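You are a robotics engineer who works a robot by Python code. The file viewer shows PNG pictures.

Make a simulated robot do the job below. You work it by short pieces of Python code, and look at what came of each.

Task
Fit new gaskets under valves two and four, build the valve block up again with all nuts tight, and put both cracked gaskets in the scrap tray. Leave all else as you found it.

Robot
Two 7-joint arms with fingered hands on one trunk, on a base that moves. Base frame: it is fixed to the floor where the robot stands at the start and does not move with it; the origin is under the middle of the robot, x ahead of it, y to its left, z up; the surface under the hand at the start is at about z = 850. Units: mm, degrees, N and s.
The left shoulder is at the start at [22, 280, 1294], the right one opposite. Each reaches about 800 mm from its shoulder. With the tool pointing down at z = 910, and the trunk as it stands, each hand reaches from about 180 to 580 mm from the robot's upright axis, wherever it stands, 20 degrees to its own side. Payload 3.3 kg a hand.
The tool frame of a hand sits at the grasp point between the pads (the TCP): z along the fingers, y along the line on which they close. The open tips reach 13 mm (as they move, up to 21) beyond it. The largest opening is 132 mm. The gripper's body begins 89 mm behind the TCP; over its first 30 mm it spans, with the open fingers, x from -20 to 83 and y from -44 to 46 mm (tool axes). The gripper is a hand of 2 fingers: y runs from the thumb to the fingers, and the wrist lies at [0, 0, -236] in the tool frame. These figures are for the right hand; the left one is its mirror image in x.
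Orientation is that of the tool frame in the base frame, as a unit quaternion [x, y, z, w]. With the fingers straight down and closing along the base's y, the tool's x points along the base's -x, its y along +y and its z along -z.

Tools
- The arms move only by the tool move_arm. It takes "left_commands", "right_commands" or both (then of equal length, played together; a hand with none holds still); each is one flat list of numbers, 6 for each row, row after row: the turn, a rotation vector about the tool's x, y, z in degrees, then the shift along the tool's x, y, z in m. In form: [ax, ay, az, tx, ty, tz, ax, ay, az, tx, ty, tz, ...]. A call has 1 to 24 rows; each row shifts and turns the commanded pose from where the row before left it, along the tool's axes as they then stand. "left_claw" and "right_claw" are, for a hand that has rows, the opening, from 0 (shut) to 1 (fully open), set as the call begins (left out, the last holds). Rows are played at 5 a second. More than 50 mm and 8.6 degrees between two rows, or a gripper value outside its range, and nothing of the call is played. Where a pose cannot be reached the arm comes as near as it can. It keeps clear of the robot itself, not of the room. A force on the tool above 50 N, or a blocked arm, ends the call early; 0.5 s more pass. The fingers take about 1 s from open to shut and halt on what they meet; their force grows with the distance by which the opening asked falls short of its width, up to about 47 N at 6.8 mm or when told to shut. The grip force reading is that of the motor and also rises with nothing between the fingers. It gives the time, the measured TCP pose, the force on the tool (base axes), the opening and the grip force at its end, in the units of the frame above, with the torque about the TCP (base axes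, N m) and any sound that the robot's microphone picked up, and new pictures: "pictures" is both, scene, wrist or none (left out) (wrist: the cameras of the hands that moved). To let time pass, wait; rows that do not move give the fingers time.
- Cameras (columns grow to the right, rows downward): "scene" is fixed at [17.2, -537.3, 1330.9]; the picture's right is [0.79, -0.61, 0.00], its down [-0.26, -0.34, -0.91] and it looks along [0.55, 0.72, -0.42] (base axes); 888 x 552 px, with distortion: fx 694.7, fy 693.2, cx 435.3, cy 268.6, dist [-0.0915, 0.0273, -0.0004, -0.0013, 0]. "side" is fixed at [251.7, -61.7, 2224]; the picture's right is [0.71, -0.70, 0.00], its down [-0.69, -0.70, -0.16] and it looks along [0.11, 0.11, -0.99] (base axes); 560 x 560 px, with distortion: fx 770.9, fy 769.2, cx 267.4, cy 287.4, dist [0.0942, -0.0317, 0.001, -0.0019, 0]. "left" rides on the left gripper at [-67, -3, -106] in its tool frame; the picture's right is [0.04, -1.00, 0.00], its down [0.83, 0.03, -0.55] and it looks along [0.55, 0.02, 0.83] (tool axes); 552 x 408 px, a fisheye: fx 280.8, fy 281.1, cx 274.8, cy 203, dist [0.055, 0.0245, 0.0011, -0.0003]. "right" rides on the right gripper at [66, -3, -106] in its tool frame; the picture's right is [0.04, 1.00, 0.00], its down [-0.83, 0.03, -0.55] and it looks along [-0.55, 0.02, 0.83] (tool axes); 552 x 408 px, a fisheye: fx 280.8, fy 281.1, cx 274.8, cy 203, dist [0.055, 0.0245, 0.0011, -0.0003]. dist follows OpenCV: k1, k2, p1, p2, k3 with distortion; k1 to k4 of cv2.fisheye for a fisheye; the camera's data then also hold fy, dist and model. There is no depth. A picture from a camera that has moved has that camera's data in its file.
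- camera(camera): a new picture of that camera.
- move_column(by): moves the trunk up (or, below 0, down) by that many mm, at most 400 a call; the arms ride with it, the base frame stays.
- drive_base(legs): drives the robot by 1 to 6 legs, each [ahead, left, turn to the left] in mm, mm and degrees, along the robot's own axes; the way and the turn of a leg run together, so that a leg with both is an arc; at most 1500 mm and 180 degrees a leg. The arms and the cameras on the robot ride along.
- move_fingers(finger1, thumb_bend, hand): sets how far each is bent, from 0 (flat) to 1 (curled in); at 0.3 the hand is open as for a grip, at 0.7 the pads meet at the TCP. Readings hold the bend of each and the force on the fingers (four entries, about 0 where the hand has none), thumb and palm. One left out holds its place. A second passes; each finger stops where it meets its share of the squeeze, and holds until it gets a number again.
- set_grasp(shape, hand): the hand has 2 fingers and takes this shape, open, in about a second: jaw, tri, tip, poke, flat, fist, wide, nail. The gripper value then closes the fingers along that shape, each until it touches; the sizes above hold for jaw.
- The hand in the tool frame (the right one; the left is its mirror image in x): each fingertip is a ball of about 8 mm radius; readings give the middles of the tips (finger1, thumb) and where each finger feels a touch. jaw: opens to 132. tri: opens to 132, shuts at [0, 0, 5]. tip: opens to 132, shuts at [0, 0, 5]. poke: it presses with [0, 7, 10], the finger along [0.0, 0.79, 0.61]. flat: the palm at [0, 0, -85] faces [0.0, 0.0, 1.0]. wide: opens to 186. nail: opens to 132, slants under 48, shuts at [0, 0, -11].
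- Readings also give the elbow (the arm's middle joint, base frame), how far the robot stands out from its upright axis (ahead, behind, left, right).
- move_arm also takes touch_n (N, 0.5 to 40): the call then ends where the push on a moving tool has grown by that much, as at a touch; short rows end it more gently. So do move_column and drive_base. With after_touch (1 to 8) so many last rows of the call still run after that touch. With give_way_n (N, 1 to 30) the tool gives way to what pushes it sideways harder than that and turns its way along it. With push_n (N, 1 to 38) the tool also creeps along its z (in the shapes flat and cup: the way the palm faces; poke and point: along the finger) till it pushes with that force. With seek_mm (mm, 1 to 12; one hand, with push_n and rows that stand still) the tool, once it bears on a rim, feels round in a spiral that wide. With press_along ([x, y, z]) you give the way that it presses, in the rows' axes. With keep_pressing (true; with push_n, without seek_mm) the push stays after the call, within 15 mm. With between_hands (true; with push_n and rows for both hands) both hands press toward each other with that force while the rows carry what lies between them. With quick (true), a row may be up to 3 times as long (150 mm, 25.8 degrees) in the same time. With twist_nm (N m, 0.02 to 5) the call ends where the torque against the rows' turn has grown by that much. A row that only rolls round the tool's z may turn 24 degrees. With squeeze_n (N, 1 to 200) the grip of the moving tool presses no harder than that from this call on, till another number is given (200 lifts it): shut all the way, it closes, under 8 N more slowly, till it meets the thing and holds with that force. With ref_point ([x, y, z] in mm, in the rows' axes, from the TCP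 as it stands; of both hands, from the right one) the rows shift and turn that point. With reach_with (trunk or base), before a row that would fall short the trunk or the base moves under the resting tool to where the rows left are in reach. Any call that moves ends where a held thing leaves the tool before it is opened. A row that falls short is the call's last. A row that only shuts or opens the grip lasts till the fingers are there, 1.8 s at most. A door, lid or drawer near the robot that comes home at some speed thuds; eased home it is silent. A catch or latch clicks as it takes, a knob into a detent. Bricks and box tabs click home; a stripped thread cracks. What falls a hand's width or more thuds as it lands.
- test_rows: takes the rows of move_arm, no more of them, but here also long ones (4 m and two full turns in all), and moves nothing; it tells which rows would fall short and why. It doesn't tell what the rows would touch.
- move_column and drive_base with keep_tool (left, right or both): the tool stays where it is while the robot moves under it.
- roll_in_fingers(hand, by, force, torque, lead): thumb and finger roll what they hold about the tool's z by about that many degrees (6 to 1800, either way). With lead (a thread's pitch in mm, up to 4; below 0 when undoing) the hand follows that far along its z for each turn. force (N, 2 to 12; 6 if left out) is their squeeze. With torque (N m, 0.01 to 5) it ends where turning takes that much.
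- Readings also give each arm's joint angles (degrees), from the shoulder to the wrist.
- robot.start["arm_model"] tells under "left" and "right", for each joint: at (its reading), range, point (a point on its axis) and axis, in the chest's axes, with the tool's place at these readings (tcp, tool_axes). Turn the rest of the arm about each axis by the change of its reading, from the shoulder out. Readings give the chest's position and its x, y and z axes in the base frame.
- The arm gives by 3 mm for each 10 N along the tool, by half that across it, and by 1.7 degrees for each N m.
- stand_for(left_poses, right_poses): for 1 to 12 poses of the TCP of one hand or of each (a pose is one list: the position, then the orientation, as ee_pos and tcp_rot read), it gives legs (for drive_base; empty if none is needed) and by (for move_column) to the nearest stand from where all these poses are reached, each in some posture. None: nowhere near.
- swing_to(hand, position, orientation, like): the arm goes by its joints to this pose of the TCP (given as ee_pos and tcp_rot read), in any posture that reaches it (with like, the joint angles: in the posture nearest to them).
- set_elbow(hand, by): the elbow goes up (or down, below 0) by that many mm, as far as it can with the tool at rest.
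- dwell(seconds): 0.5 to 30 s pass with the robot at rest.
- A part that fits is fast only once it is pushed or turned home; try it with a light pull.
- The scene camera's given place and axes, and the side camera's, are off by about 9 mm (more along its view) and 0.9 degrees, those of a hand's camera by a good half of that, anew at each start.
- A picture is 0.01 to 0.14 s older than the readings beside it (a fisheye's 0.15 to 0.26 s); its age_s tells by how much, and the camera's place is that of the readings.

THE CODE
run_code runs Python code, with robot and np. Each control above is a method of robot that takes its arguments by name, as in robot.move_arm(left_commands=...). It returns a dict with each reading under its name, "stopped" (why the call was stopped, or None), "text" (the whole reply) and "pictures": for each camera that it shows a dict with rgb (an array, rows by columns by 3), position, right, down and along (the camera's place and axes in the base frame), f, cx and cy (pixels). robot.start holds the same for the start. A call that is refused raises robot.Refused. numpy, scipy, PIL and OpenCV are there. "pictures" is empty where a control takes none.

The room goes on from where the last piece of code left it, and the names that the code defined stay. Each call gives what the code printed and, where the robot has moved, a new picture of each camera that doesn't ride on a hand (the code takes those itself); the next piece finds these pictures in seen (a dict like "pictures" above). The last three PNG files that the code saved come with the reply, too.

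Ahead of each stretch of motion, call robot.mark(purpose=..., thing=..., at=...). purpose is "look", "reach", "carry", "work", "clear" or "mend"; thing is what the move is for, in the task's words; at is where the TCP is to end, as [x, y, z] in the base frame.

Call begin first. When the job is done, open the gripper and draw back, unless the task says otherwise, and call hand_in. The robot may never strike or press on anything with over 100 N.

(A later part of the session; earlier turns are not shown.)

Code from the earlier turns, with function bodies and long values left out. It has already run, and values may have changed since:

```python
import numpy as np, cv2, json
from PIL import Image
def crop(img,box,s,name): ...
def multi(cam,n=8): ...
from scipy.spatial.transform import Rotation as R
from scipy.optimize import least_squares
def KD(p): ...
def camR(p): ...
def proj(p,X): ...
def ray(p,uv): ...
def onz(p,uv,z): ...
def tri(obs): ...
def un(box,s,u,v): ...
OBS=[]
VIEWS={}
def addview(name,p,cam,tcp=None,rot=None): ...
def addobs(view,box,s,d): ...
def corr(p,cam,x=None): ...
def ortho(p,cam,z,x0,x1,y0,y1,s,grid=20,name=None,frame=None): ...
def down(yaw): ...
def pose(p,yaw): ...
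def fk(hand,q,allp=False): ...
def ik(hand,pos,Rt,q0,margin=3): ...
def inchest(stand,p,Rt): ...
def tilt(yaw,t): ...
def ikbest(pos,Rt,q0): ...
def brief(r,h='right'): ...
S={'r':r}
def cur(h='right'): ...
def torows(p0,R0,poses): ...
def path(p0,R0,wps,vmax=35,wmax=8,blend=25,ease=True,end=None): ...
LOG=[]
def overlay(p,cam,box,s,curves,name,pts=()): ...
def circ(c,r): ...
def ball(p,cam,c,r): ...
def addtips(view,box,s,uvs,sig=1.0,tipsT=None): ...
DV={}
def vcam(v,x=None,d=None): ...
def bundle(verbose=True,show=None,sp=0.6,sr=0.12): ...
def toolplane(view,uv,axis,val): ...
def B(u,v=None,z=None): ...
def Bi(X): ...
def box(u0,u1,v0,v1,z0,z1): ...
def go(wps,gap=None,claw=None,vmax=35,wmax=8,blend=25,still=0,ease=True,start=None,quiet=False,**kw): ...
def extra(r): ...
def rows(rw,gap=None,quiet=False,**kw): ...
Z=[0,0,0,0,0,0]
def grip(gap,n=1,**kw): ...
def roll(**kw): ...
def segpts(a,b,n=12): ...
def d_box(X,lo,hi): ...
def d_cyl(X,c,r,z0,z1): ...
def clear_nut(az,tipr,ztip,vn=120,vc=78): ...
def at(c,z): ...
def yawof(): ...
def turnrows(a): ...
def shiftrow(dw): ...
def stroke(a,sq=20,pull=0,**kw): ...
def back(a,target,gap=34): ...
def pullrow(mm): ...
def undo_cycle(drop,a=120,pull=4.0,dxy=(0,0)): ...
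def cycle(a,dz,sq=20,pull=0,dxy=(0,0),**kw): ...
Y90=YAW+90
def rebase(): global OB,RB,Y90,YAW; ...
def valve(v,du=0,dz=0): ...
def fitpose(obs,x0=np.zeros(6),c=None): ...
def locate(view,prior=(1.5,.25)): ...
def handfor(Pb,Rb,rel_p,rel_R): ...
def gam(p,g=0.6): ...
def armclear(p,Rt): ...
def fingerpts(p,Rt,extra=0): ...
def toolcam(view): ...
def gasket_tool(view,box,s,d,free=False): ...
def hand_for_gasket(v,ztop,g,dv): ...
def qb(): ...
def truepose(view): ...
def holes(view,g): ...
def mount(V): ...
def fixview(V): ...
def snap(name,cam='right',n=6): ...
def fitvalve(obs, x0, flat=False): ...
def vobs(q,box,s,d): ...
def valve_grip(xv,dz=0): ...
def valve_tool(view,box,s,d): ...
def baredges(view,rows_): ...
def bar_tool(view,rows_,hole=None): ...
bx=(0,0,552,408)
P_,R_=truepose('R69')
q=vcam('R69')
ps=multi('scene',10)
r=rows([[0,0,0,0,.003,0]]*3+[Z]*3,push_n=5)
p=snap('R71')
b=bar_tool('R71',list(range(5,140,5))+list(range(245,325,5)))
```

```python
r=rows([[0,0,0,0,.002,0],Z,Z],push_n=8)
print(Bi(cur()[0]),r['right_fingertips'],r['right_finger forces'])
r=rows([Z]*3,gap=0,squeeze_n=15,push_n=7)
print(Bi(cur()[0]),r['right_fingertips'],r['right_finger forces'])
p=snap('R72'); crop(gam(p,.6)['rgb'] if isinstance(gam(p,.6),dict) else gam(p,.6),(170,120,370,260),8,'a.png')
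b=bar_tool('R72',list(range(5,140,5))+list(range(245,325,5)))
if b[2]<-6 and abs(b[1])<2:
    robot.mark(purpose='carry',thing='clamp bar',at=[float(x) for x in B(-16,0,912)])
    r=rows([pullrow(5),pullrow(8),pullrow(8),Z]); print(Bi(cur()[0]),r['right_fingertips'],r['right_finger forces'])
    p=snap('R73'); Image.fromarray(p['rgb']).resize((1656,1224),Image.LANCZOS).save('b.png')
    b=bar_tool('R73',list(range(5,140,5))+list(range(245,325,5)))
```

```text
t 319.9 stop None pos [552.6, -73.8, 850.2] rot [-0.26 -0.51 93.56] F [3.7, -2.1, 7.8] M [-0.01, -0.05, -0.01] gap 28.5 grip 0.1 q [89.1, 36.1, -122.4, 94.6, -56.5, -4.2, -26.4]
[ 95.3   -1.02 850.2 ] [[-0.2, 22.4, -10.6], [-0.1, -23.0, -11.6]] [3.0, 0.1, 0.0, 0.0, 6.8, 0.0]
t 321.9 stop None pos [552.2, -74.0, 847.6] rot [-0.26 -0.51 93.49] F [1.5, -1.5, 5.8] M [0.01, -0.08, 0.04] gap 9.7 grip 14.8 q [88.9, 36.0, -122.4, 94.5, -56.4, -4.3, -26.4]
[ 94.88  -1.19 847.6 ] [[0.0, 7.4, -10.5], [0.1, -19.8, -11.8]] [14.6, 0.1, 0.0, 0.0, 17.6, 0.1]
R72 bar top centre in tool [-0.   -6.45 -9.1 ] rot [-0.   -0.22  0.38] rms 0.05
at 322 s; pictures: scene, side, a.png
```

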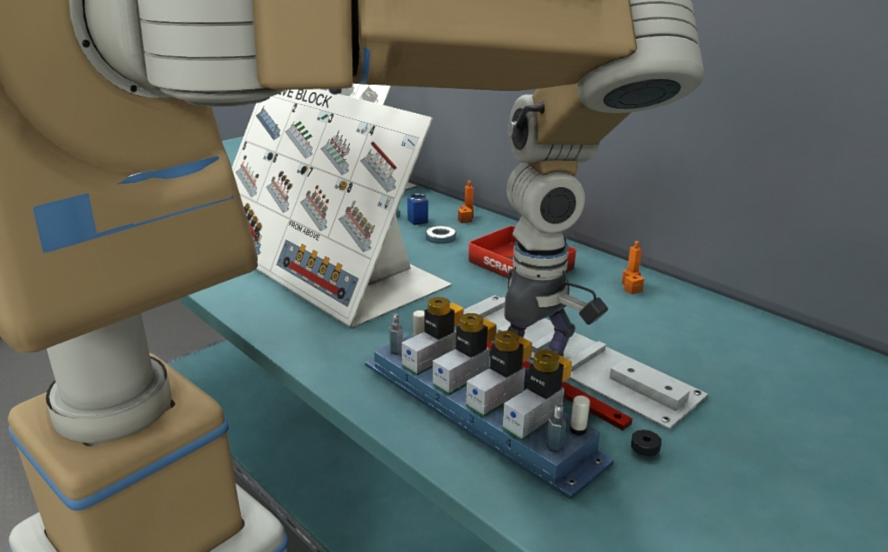

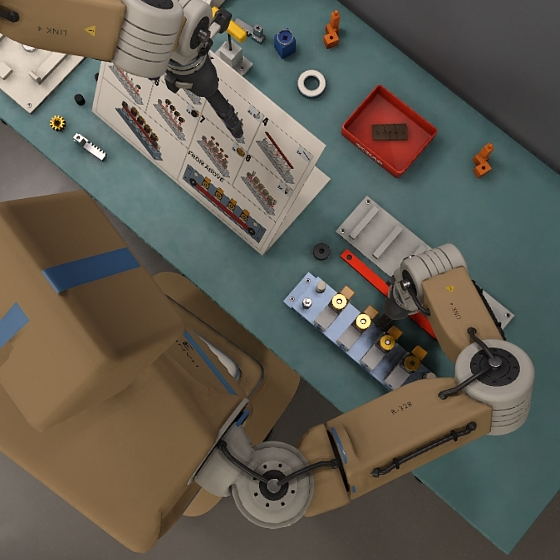

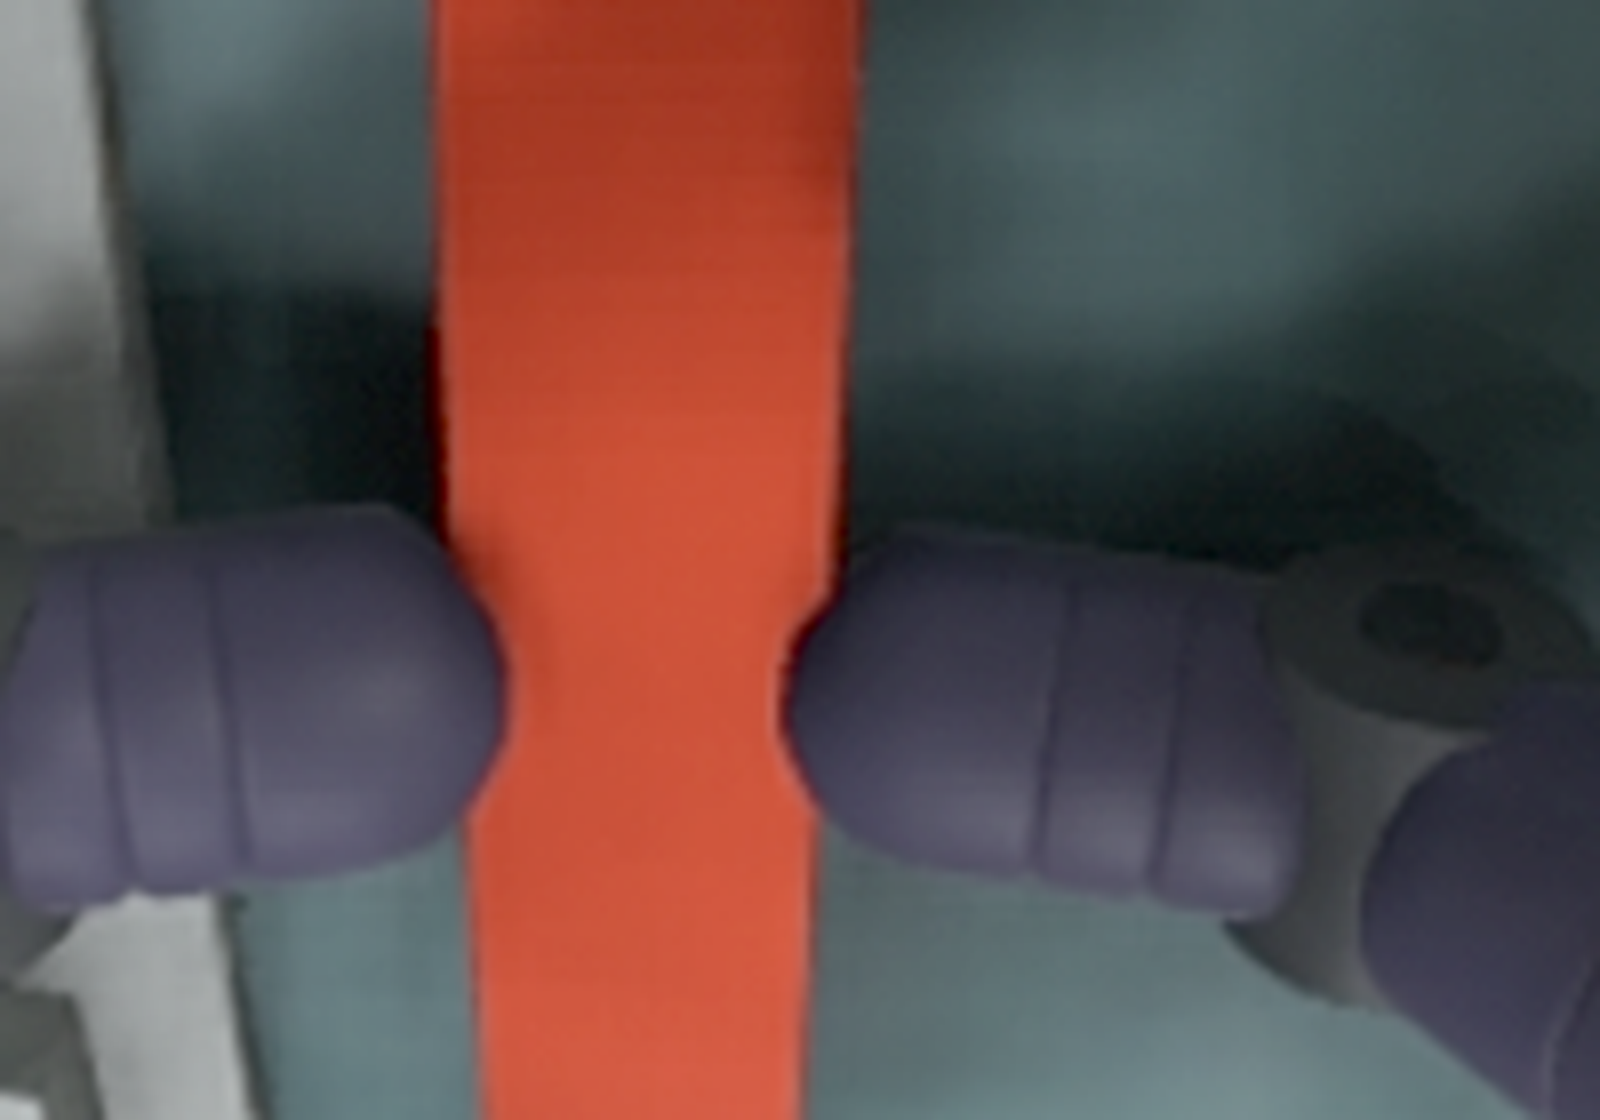

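```python
robot.mark(purpose='carry',thing='clamp bar',at=[float(x) for x in B(-22,0,911)])
r=rows([pullrow(5),pullrow(8),pullrow(12),pullrow(12),Z]); print(Bi(cur()[0]),r['right_fingertips'],r['right_finger forces'])
p=snap('R73'); Image.fromarray(p['rgb']).resize((1656,1224),Image.LANCZOS).save('a.png')
b=bar_tool('R73',list(range(5,140,5))+list(range(245,325,5)))
ps=multi('scene',8); crop(ps['rgb'],(420,290,680,460),6,'b.png')
```

```text
t 323.3 stop None pos [550.2, -72.6, 882.6] rot [-0.13 -0.39 93.65] F [0.1, -1.4, -1.0] M [0.01, 0.04, 0.0] gap 7.0 grip 14.8 q [93.5, 37.9, -120.6, 99.6, -61.0, -2.6, -23.7]
[ 93.     0.37 882.6 ] [[-0.4, 7.6, -9.4], [-0.6, -19.9, -10.9]] [12.3, 0.0, 0.0, 0.1, 13.5, 0.1]
R73 bar top centre in tool [-0.   -6.84 -4.99] rot [-0.   -0.45 -0.11] rms 0.05
at 323 s; pictures: scene, side, a.png, b.png
```

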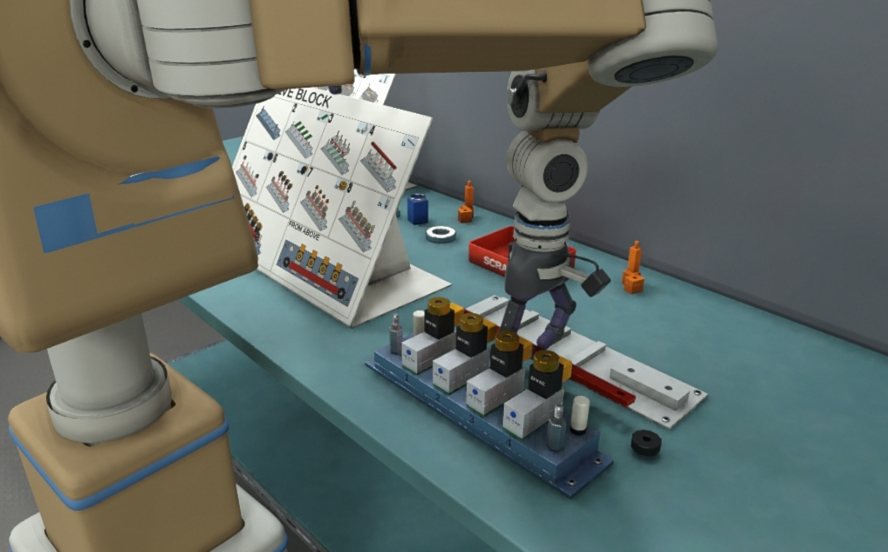

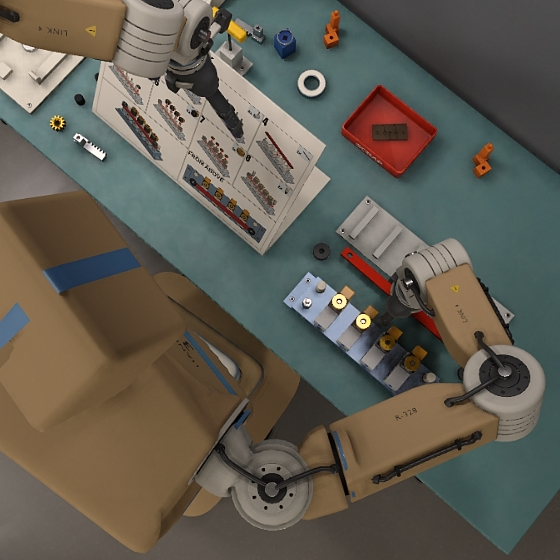

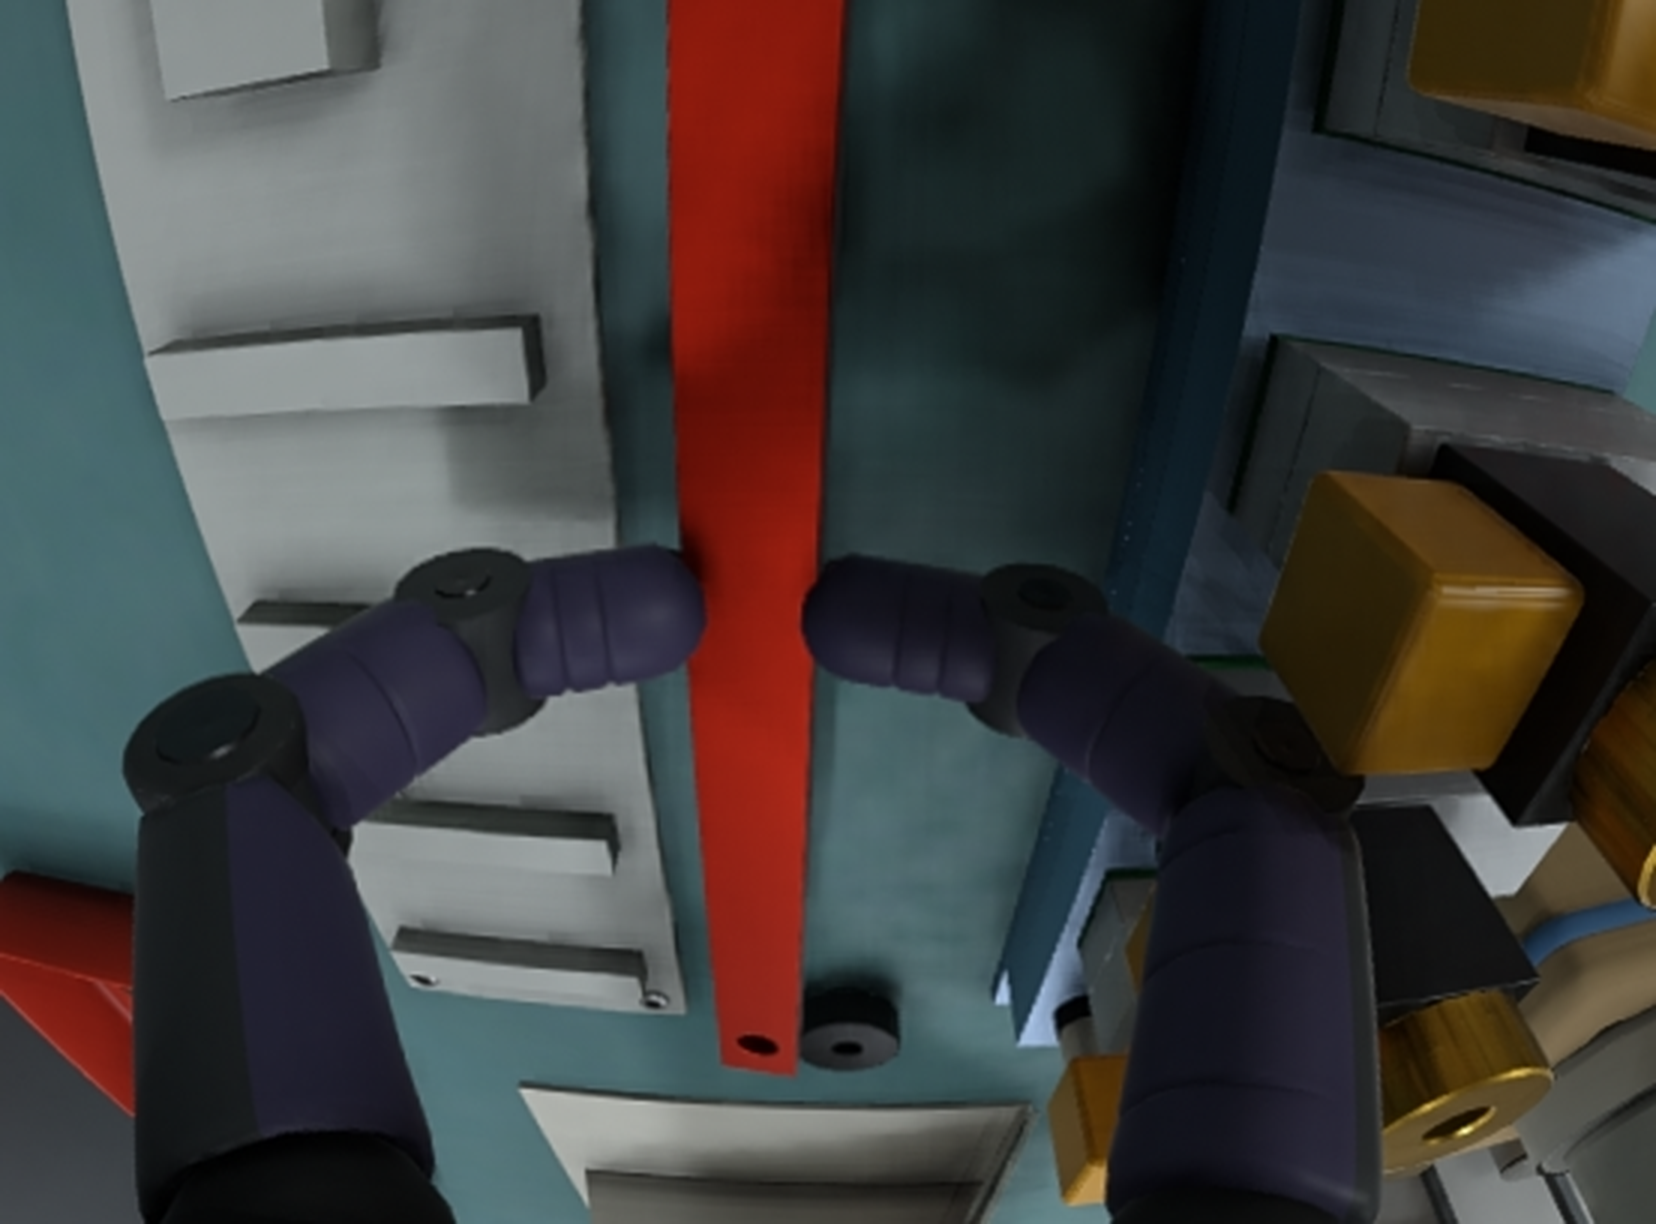

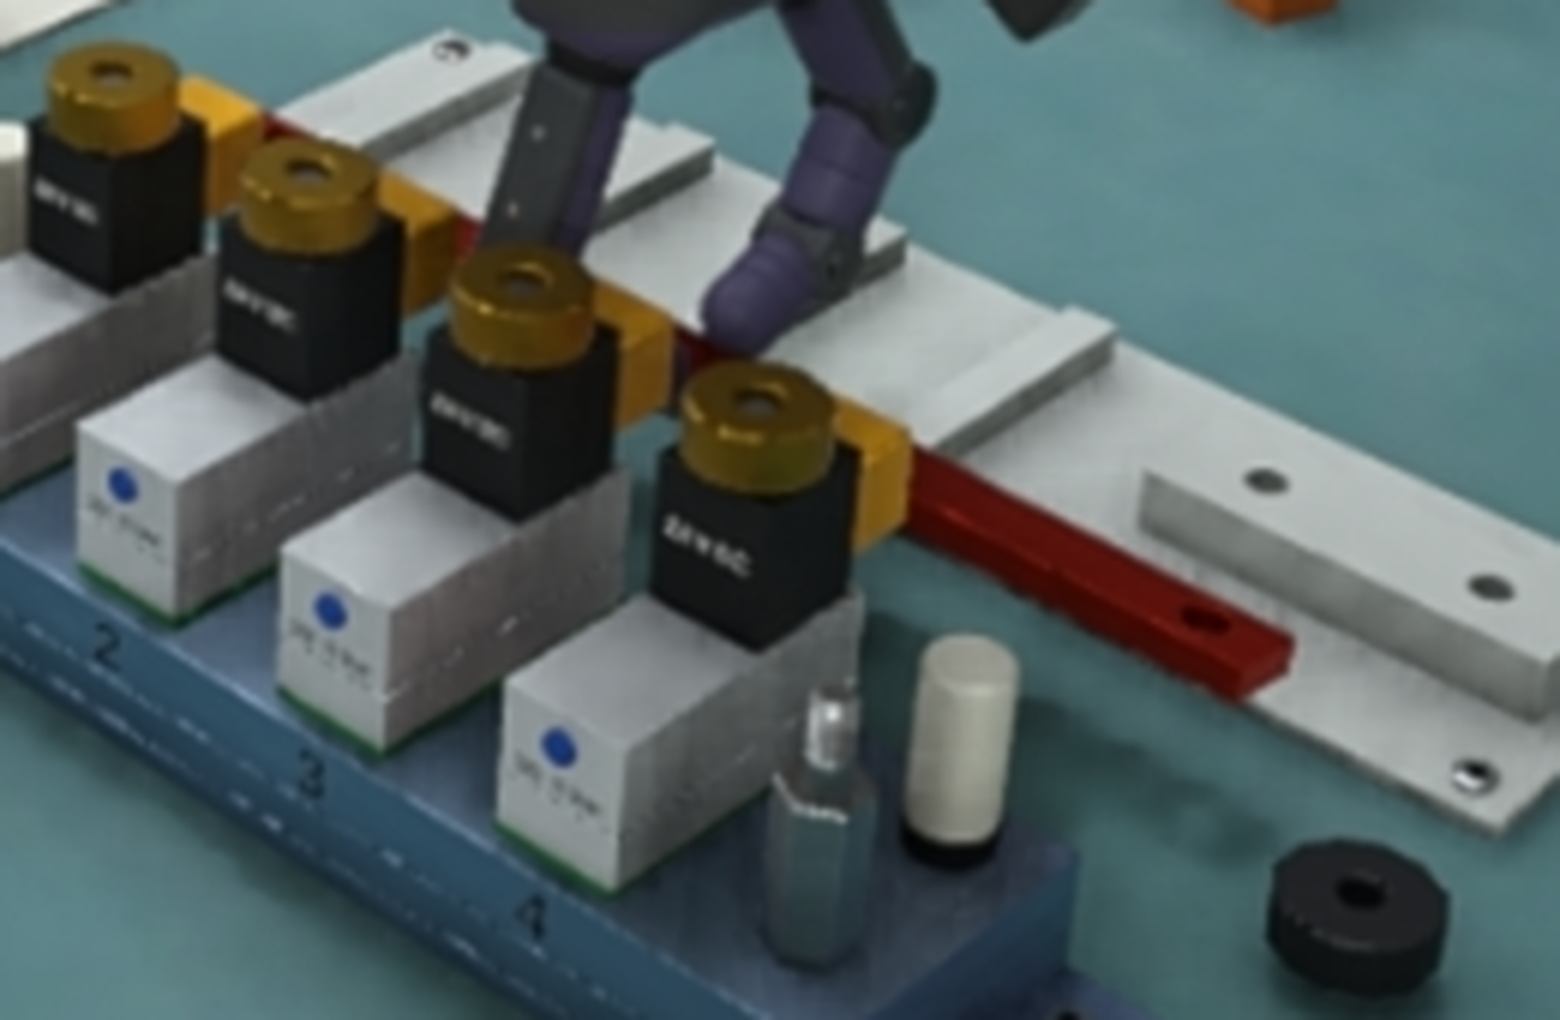

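```python
p=VIEWS['R73']['p']; crop(p['rgb'],(225,325,285,370),22,'a.png')
ps=multi('scene',16); crop(gam(ps,.7)['rgb'] if isinstance(gam(ps,.7),dict) else gam(ps,.7),(595,375,650,415),24,'b.png')
crop(VIEWS['R72']['p']['rgb'],(225,325,285,370),22,'c.png')
```

```text
at 323 s; pictures: a.png, b.png, c.png
```

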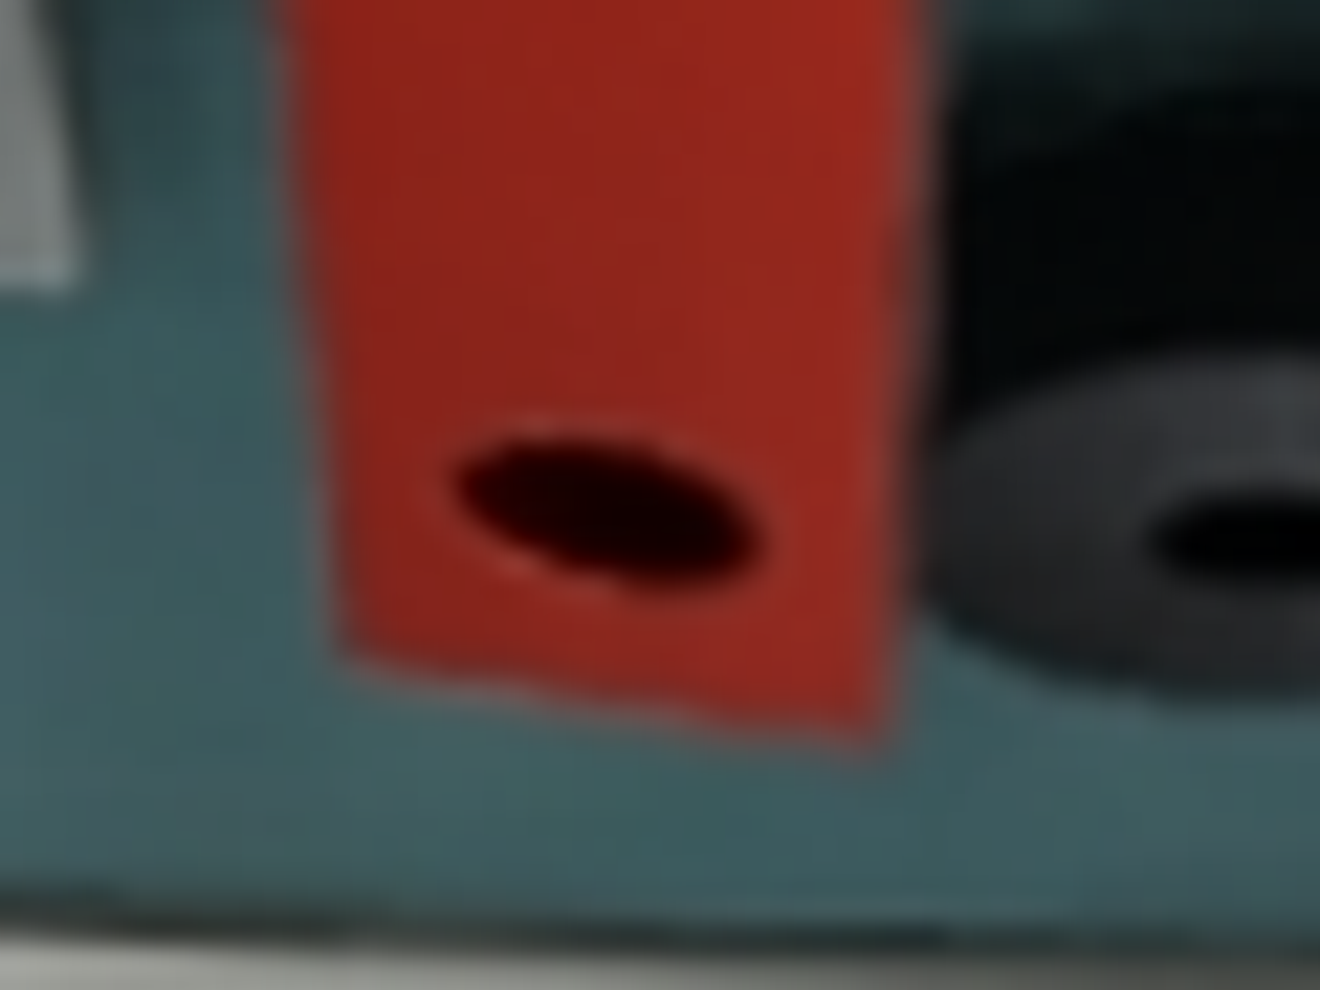

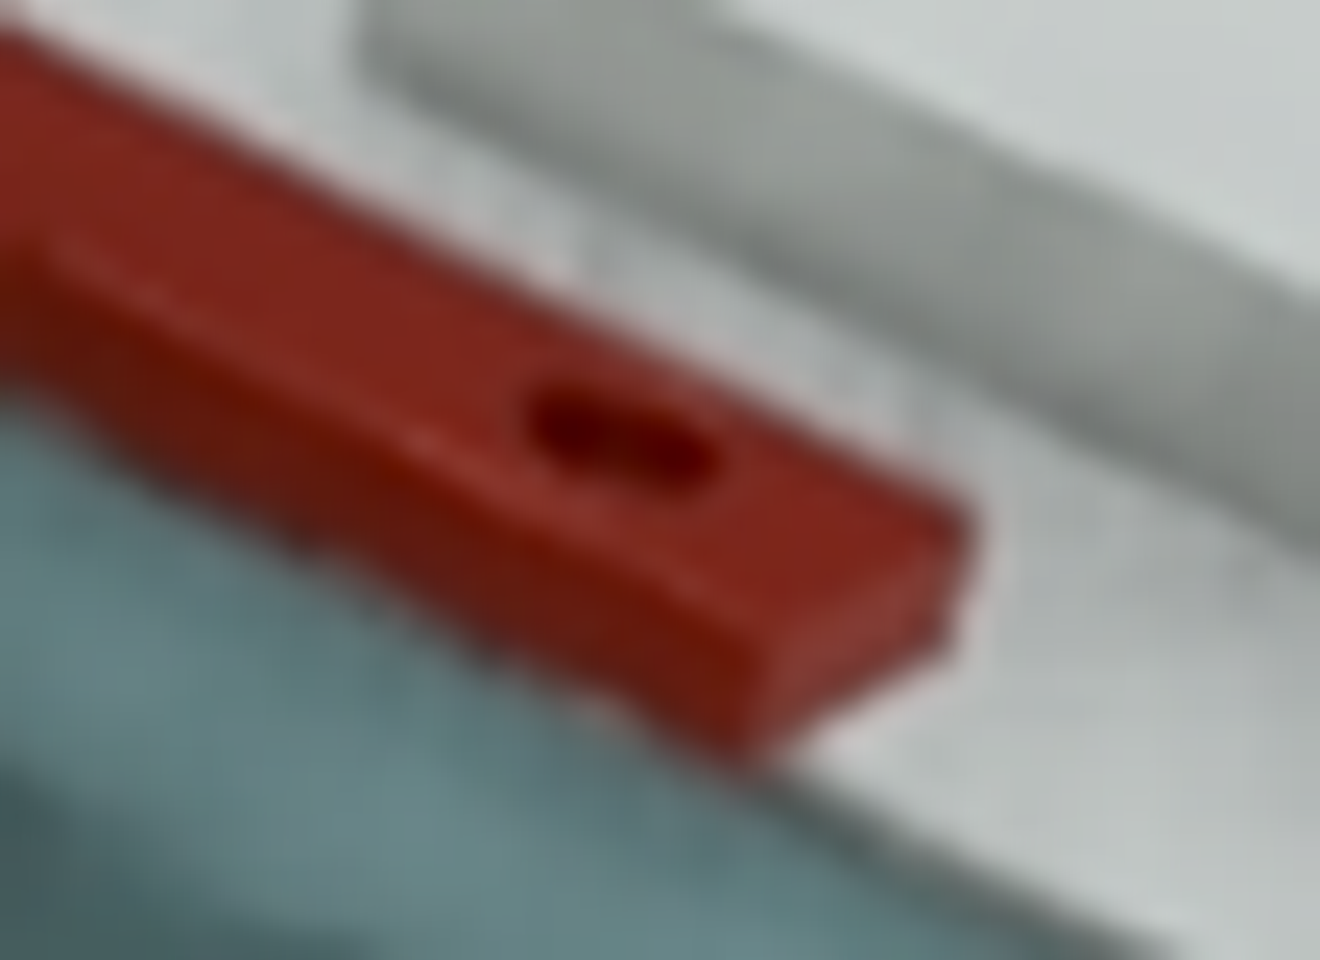

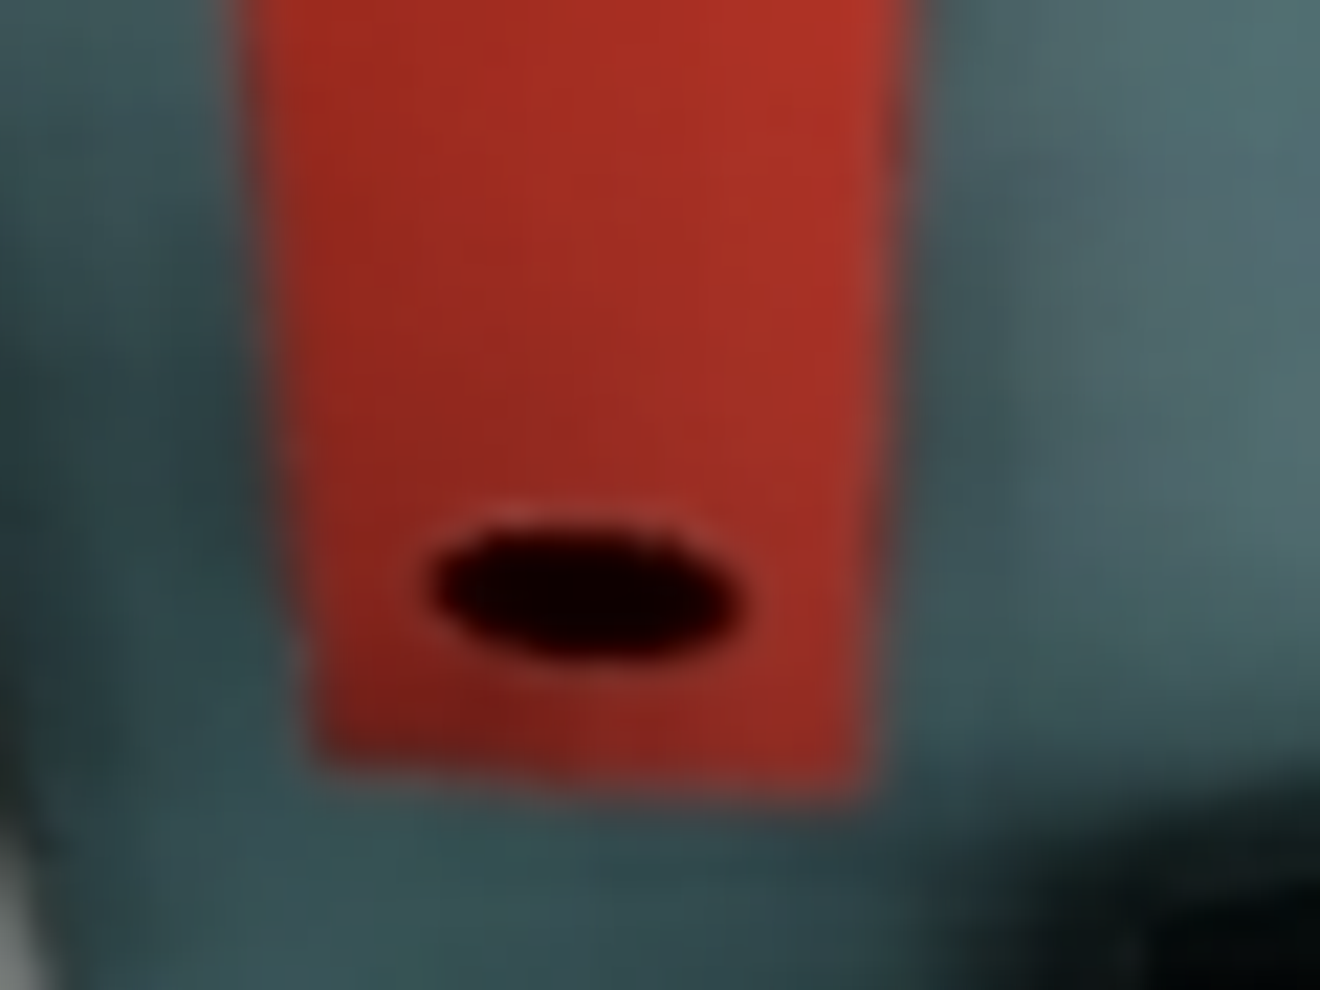

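```python
bx=(0,0,552,408)
addobs('R73',bx,3,{'tLf':(655,1000),'tLr':(424,979),'kLr':(1017,1045),'pLr':(993,1002),'g3rr':(1273,335),'g4rl':(1315,131)})
locate('R73',prior=(2.5,.3))
# bar model: x along tool +x (right end +), y across, z down from the top face
BM={'hL':(-120,0,0),'hR':(120,0,0),'Lr':(-133.8,-9,0),'Lf':(-133.8,9,0),'Rr':(133.8,-9,0),'Rf':(133.8,9,0),'Rrb':(133.8,-9,7),'Rfb':(133.8,9,7),'Lrb':(-133.8,-9,7),'Lfb':(-133.8,9,7)}
def bar_full(view,rows_,wobs,sobs=(),x0=(0,-6.5,-6,0,0,0)):
    E=baredges(view,rows_); q=toolcam(view); o=np.array(q['position']); P_,R_=truepose(view)
    def f(x):
        Rg=R.from_rotvec(np.radians(x[3:])); e=[]
        for s_,col in ((-9,1),(9,2)):
            d=Rg.inv().apply(ray(q,np.c_[E[:,col],E[:,0]])); oo=Rg.inv().apply(o-x[:3]); t=-oo[2]/d[:,2]; e+=list((oo[1]+t*d[:,1]-s_)*.7)
        for k,uv in wobs: e+=list(proj(q,Rg.apply(BM[k])+x[:3])[0]-uv)
        for qq,k,uv in sobs: e+=list(proj(qq,P_+R_.apply(Rg.apply(BM[k])+x[:3]))[0]-uv)
        return np.array(e)
    s=least_squares(f,np.array(x0,float),loss='soft_l1',f_scale=.5); n=2*len(E)
    Rg=R.from_rotvec(np.radians(s.x[3:]))
    print(view,'bar in tool',s.x[:3],'rot',s.x[3:],'res',s.fun[n:].round(1).tolist())
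    print('  holes (bottom face) in block',[Bi(P_+R_.apply(Rg.apply([x,0,7])+s.x[:3])).round(1).tolist() for x in (-120,120)])
    return s.x
bw=(225,325,285,370); bs=(595,375,650,415); qs=corr(ps,'scene')
W73=[(k,un(bw,22,*uv)) for k,uv in {'hL':(605,513),'Lr':(335,660),'Lf':(888,752)}.items()]
S73=[(qs,k,un(bs,24,*uv)) for k,uv in {'hR':(622,442),'Rr':(985,510),'Rf':(765,640),'Rrb':(950,655),'Rfb':(740,778)}.items()]
RW=list(range(5,175,5))+list(range(235,335,5))
b1=bar_full('R73',RW,W73); b2=bar_full('R73',RW,W73,S73)
DV['R72']=np.zeros(6)
b0=bar_full('R72',RW,[(k,un(bw,22,*uv)) for k,uv in {'hL':(585,594),'Lr':(310,772),'Lf':(868,806)}.items()])
```

```text
R73 corr [-0.8  -1.69  1.25 -0.12  0.49  0.26] rms px 0.4 true tcp in block [ 92.83  -1.24 883.43]
R73 bar in tool [ 1.77 -6.8  -7.  ] rot [-8.02 -0.39 -0.11] res [0.1, -0.1, 0.3, 0.0, 0.0, 0.0]
  holes (bottom face) in block [[100.0, 117.0, 884.3], [97.3, -123.0, 882.6]]
R73 bar in tool [-1.75 -6.89 -5.5 ] rot [-6.24 -0.31 -0.08] res [0.1, 0.1, 0.4, 0.4, -0.1, -0.3, -0.1, -0.0, 0.1, 0.2, 0.2, 0.0, 0.2, -0.3, -0.1, -0.1]
  holes (bottom face) in block [[100.4, 120.5, 882.6], [97.6, -119.5, 881.3]]
R72 bar in tool [ 0.6  -6.44 -9.34] rot [-0.94 -0.43  0.36] res [-0.0, 0.1, 0.0, -0.1, 0.0, -0.1]
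  holes (bottom face) in block [[104.1, 118.7, 851.4], [98.2, -121.2, 849.3]]
at 323 s; pictures: none, as the robot has not moved
```

```python
bb=np.array([0.5,-6.85,-6.3,-7.2,-0.35,-0.1])
def hand_for_bar(zbot,bb,du=0,dv=0):
    Rbar=down(Y90)            # bar axes in the world when it lies right
    Rt=Rbar*R.from_rotvec(np.radians(bb[3:])).inv()
    return B(-15.8+du,-0.1+dv,zbot+7)-Rt.apply(bb[:3]),Rt
Pt,Rt=hand_for_bar(957,bb); print(Bi(Pt),(Rt*down(0).inv()).as_rotvec(degrees=True))
robot.mark(purpose='carry',thing='clamp bar',at=[float(x) for x in hand_for_bar(913.5,bb)[0]])
p0,R0=truepose('R73')
r=go([(at(p0,975),R0),(at(Pt,977),Rt),(Pt,Rt)],start=(p0,R0),vmax=24,blend=18,still=2)
print(Bi(cur()[0]),r['right_fingertips'],r['right_finger forces'])
p=snap('R74'); Image.fromarray(p['rgb']).resize((1656,1224),Image.LANCZOS).save('a.png')
ps=multi('scene',10); crop(ps['rgb'],(375,250,605,450),6,'b.png')
```

```text
[-21.81   0.37 956.89] [-5.77 -5.67 94.36]
t 325.6 stop None pos [442.7, -81.2, 969.9] rot [-6.04 -5.91 93.67] F [-0.5, -0.3, -0.9] M [0.05, 0.02, 0.0] gap 6.6 grip 15.4 q [110.6, 44.4, -121.5, 144.9, -70.3, -12.7, 11.4]
   > right hand out of reach, approached as far as the arm can: row 9 (row 9: joint 4 at its end (1 is at the shoulder); short by 6.0 mm and 0.0 degrees)
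[-14.84   0.41 969.9 ] [[-0.4, 7.6, -9.4], [-0.6, -19.9, -10.9]] [12.2, 0.0, 0.0, 0.0, 13.0, 0.0]
at 326 s; pictures: scene, side, a.png, b.png
```

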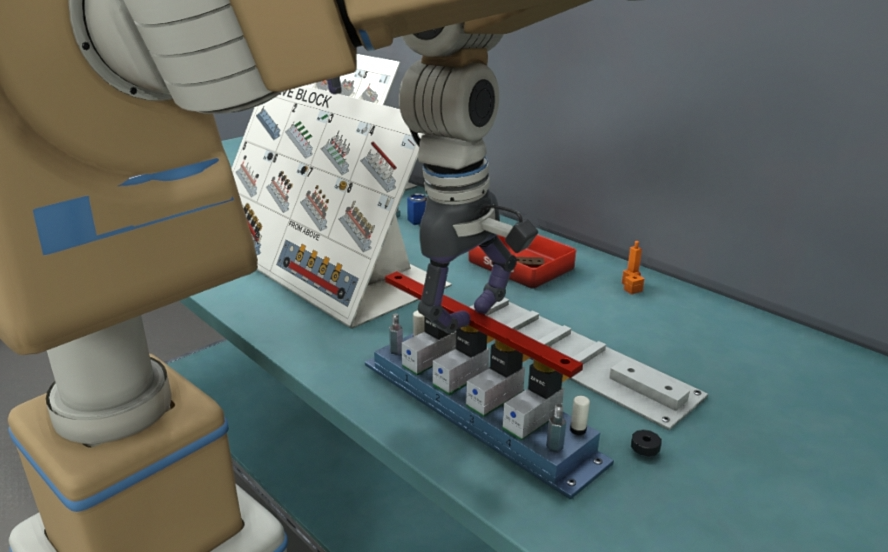

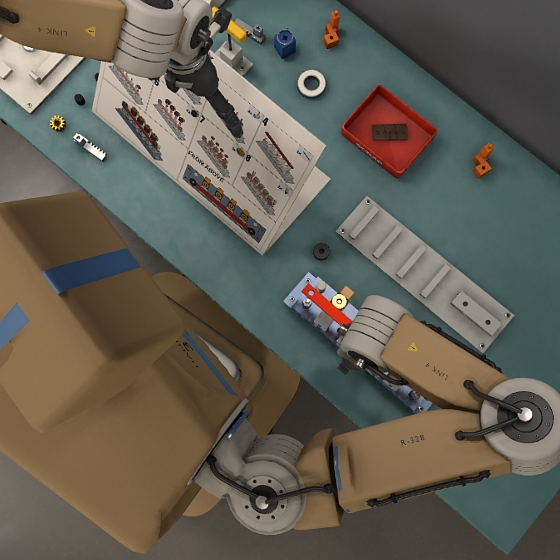

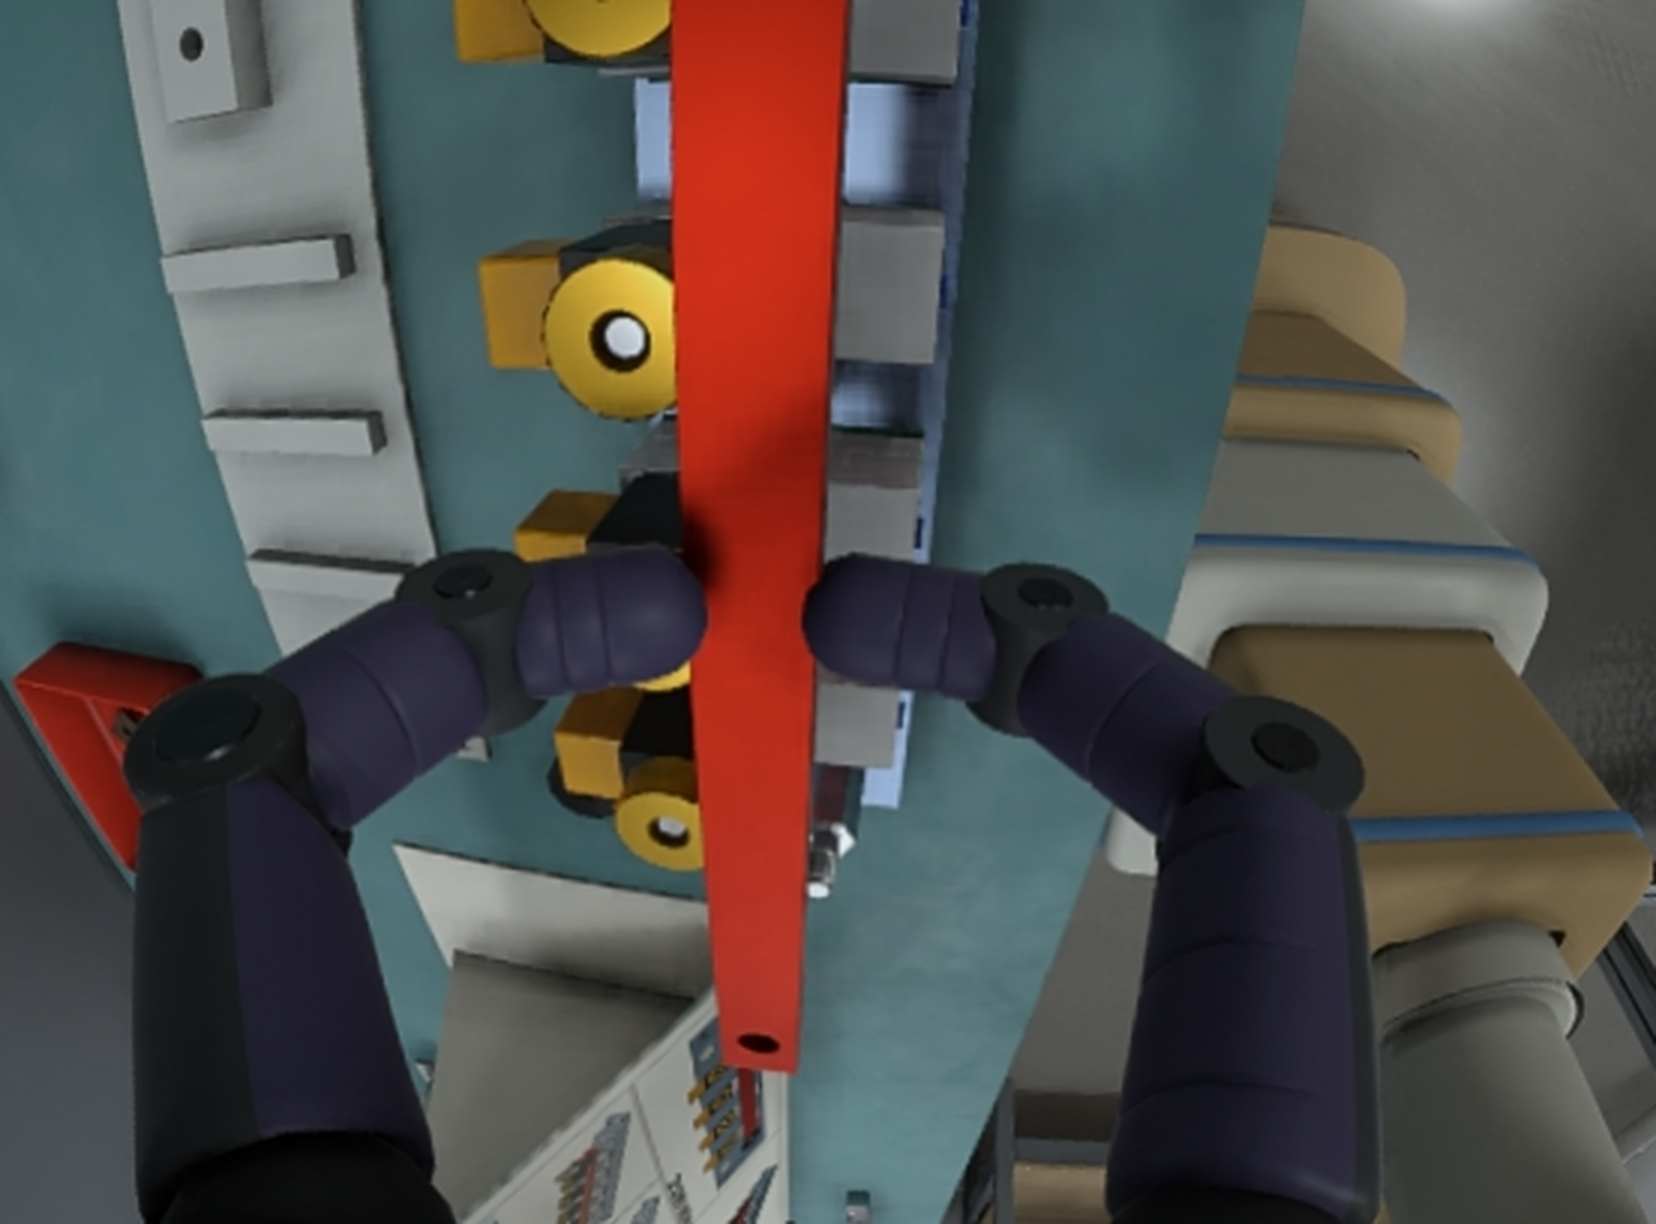

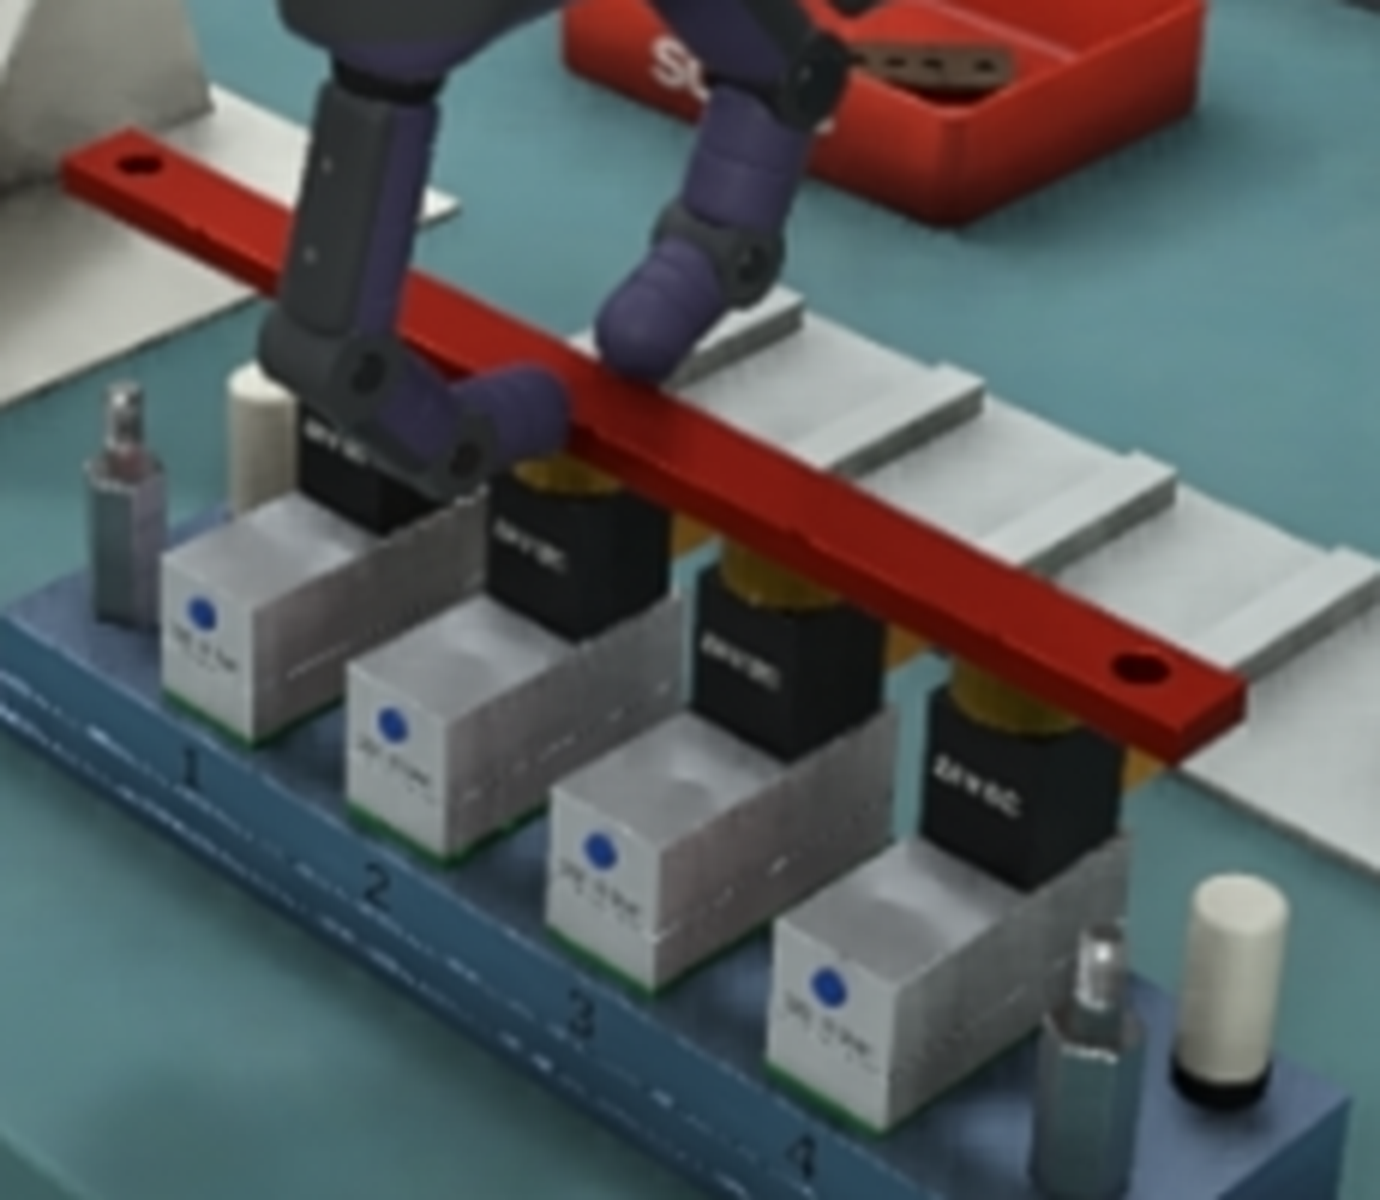

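```python
bx=(0,0,552,408)
addobs('R74',bx,3,{'w3c':(621,341),'w1n':(668,829),'wst':(819,889),'w3a':(942,225),'w3b':(934,364),'w1b':(892,766),'hR':(191,45)} )
OBS[:]=[o for o in OBS if not(o[0]=='R74' and o[1]=='hR')]
addobs('R74',bx,3,{'hL':(191,45)})
locate('R74',prior=(2.5,.3))
bs=(375,250,605,450); qs=corr(ps,'scene')
S74=[(qs,k,un(bs,6,*uv)) for k,uv in {'hR':(1141,668),'Rr':(1248,682),'Rf':(1180,728),'Rrb':(1245,718),'Rfb':(1177,765),'hL':(141,164),'Lr':(131,126),'Lf':(62,161),'Lfb':(63,190)}.items()]
crop(VIEWS['R74']['p']['rgb'],bw,22,'a.png')
W74=[(k,un(bx,3,*uv)) for k,uv in {'hL':(758.5,1043.5),'Lr':(723,1065),'Lf':(797,1075)}.items()]
b2=bar_full('R74',RW,W74,S74)
print(S['r']['text'][:600])
def test(wps,start=None,**k):
    p0,R0=start or cur(); rw=torows(p0,R0,path(p0,R0,wps,**k)); t=robot.test_rows(right_commands=rw); print(t['text'][:700]); return t
for lean in (3,4.5,6):
    bq=b2.copy(); bq[3]=-lean
    print('lean',lean); test([hand_for_bar(957,bq),hand_for_bar(935,bq),hand_for_bar(913.5,bq)],vmax=10)
```

```text
R74 corr [-1.01 -0.36 -0.63  0.39 -0.11 -0.17] rms px 0.73 true tcp in block [-15.97   0.99 969.63]
R74 bar in tool [-0.08 -6.48 -7.76] rot [-6.53  0.63  0.02] res [0.0, -0.3, -0.2, -0.7, -0.1, -0.5, 0.1, -0.0, 0.4, -0.1, -0.5, 0.0, 0.2, 0.3, -0.6, 0.3, 0.1, -0.6, 0.2, -0.5, -0.4, -1.5, -0.3, -1.0]
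  holes (bottom face) in block [[-8.4, 120.9, 970.3], [-12.5, -119.1, 972.0]]
t: 325.6
left_ee_pos: [493.6, 344.7, 1153.2]
left_tcp_rot: [-0.083, 0.997, 0.001, -0.001]
left_contact_force: [0.5, -0.4, -0.2]
left_moment: [0.02, 0.03, 0.01]
left_finger_gap: 132.1
left_finger_force: 0.1
left_shape: jaw
left_bend: [0.3, 0.3]
left_finger forces: [0.1, 0.1, 0.0, 0.1, 0.0, 0.1]
left_fingertips: [[-0.5, 73.7, 6.0], [-0.5, -75.1, 5.9]]
left_joint angles: [137.1, 5.2, -122.9, 92.2, -60.6, 45.2, -94.8]
left_elbow: [310.6, 477.3, 1488.9]
right_ee_pos: [442.7, -81.2, 969.9]
right_tcp_rot: [0.729, -0.682, 0.047, -0.046]
right_contact_force: [-0.5, -0.3, -0.9]
right_moment: [0.05, 0.02
lean 3
every row is in reach
right fingertips at the last pose, as now bent (base frame): [[426.0, -83.0, 921.0], [454.0, -81.0, 923.0]]
lean 4.5
every row is in reach
right fingertips at the last pose, as now bent (base frame): [[426.0, -83.0, 921.0], [454.0, -81.0, 924.0]]
lean 6
every row is in reach
right fingertips at the last pose, as now bent (base frame): [[426.0, -83.0, 920.0], [454.0, -81.0, 924.0]]
at 326 s; pictures: scene, side, a.png
```

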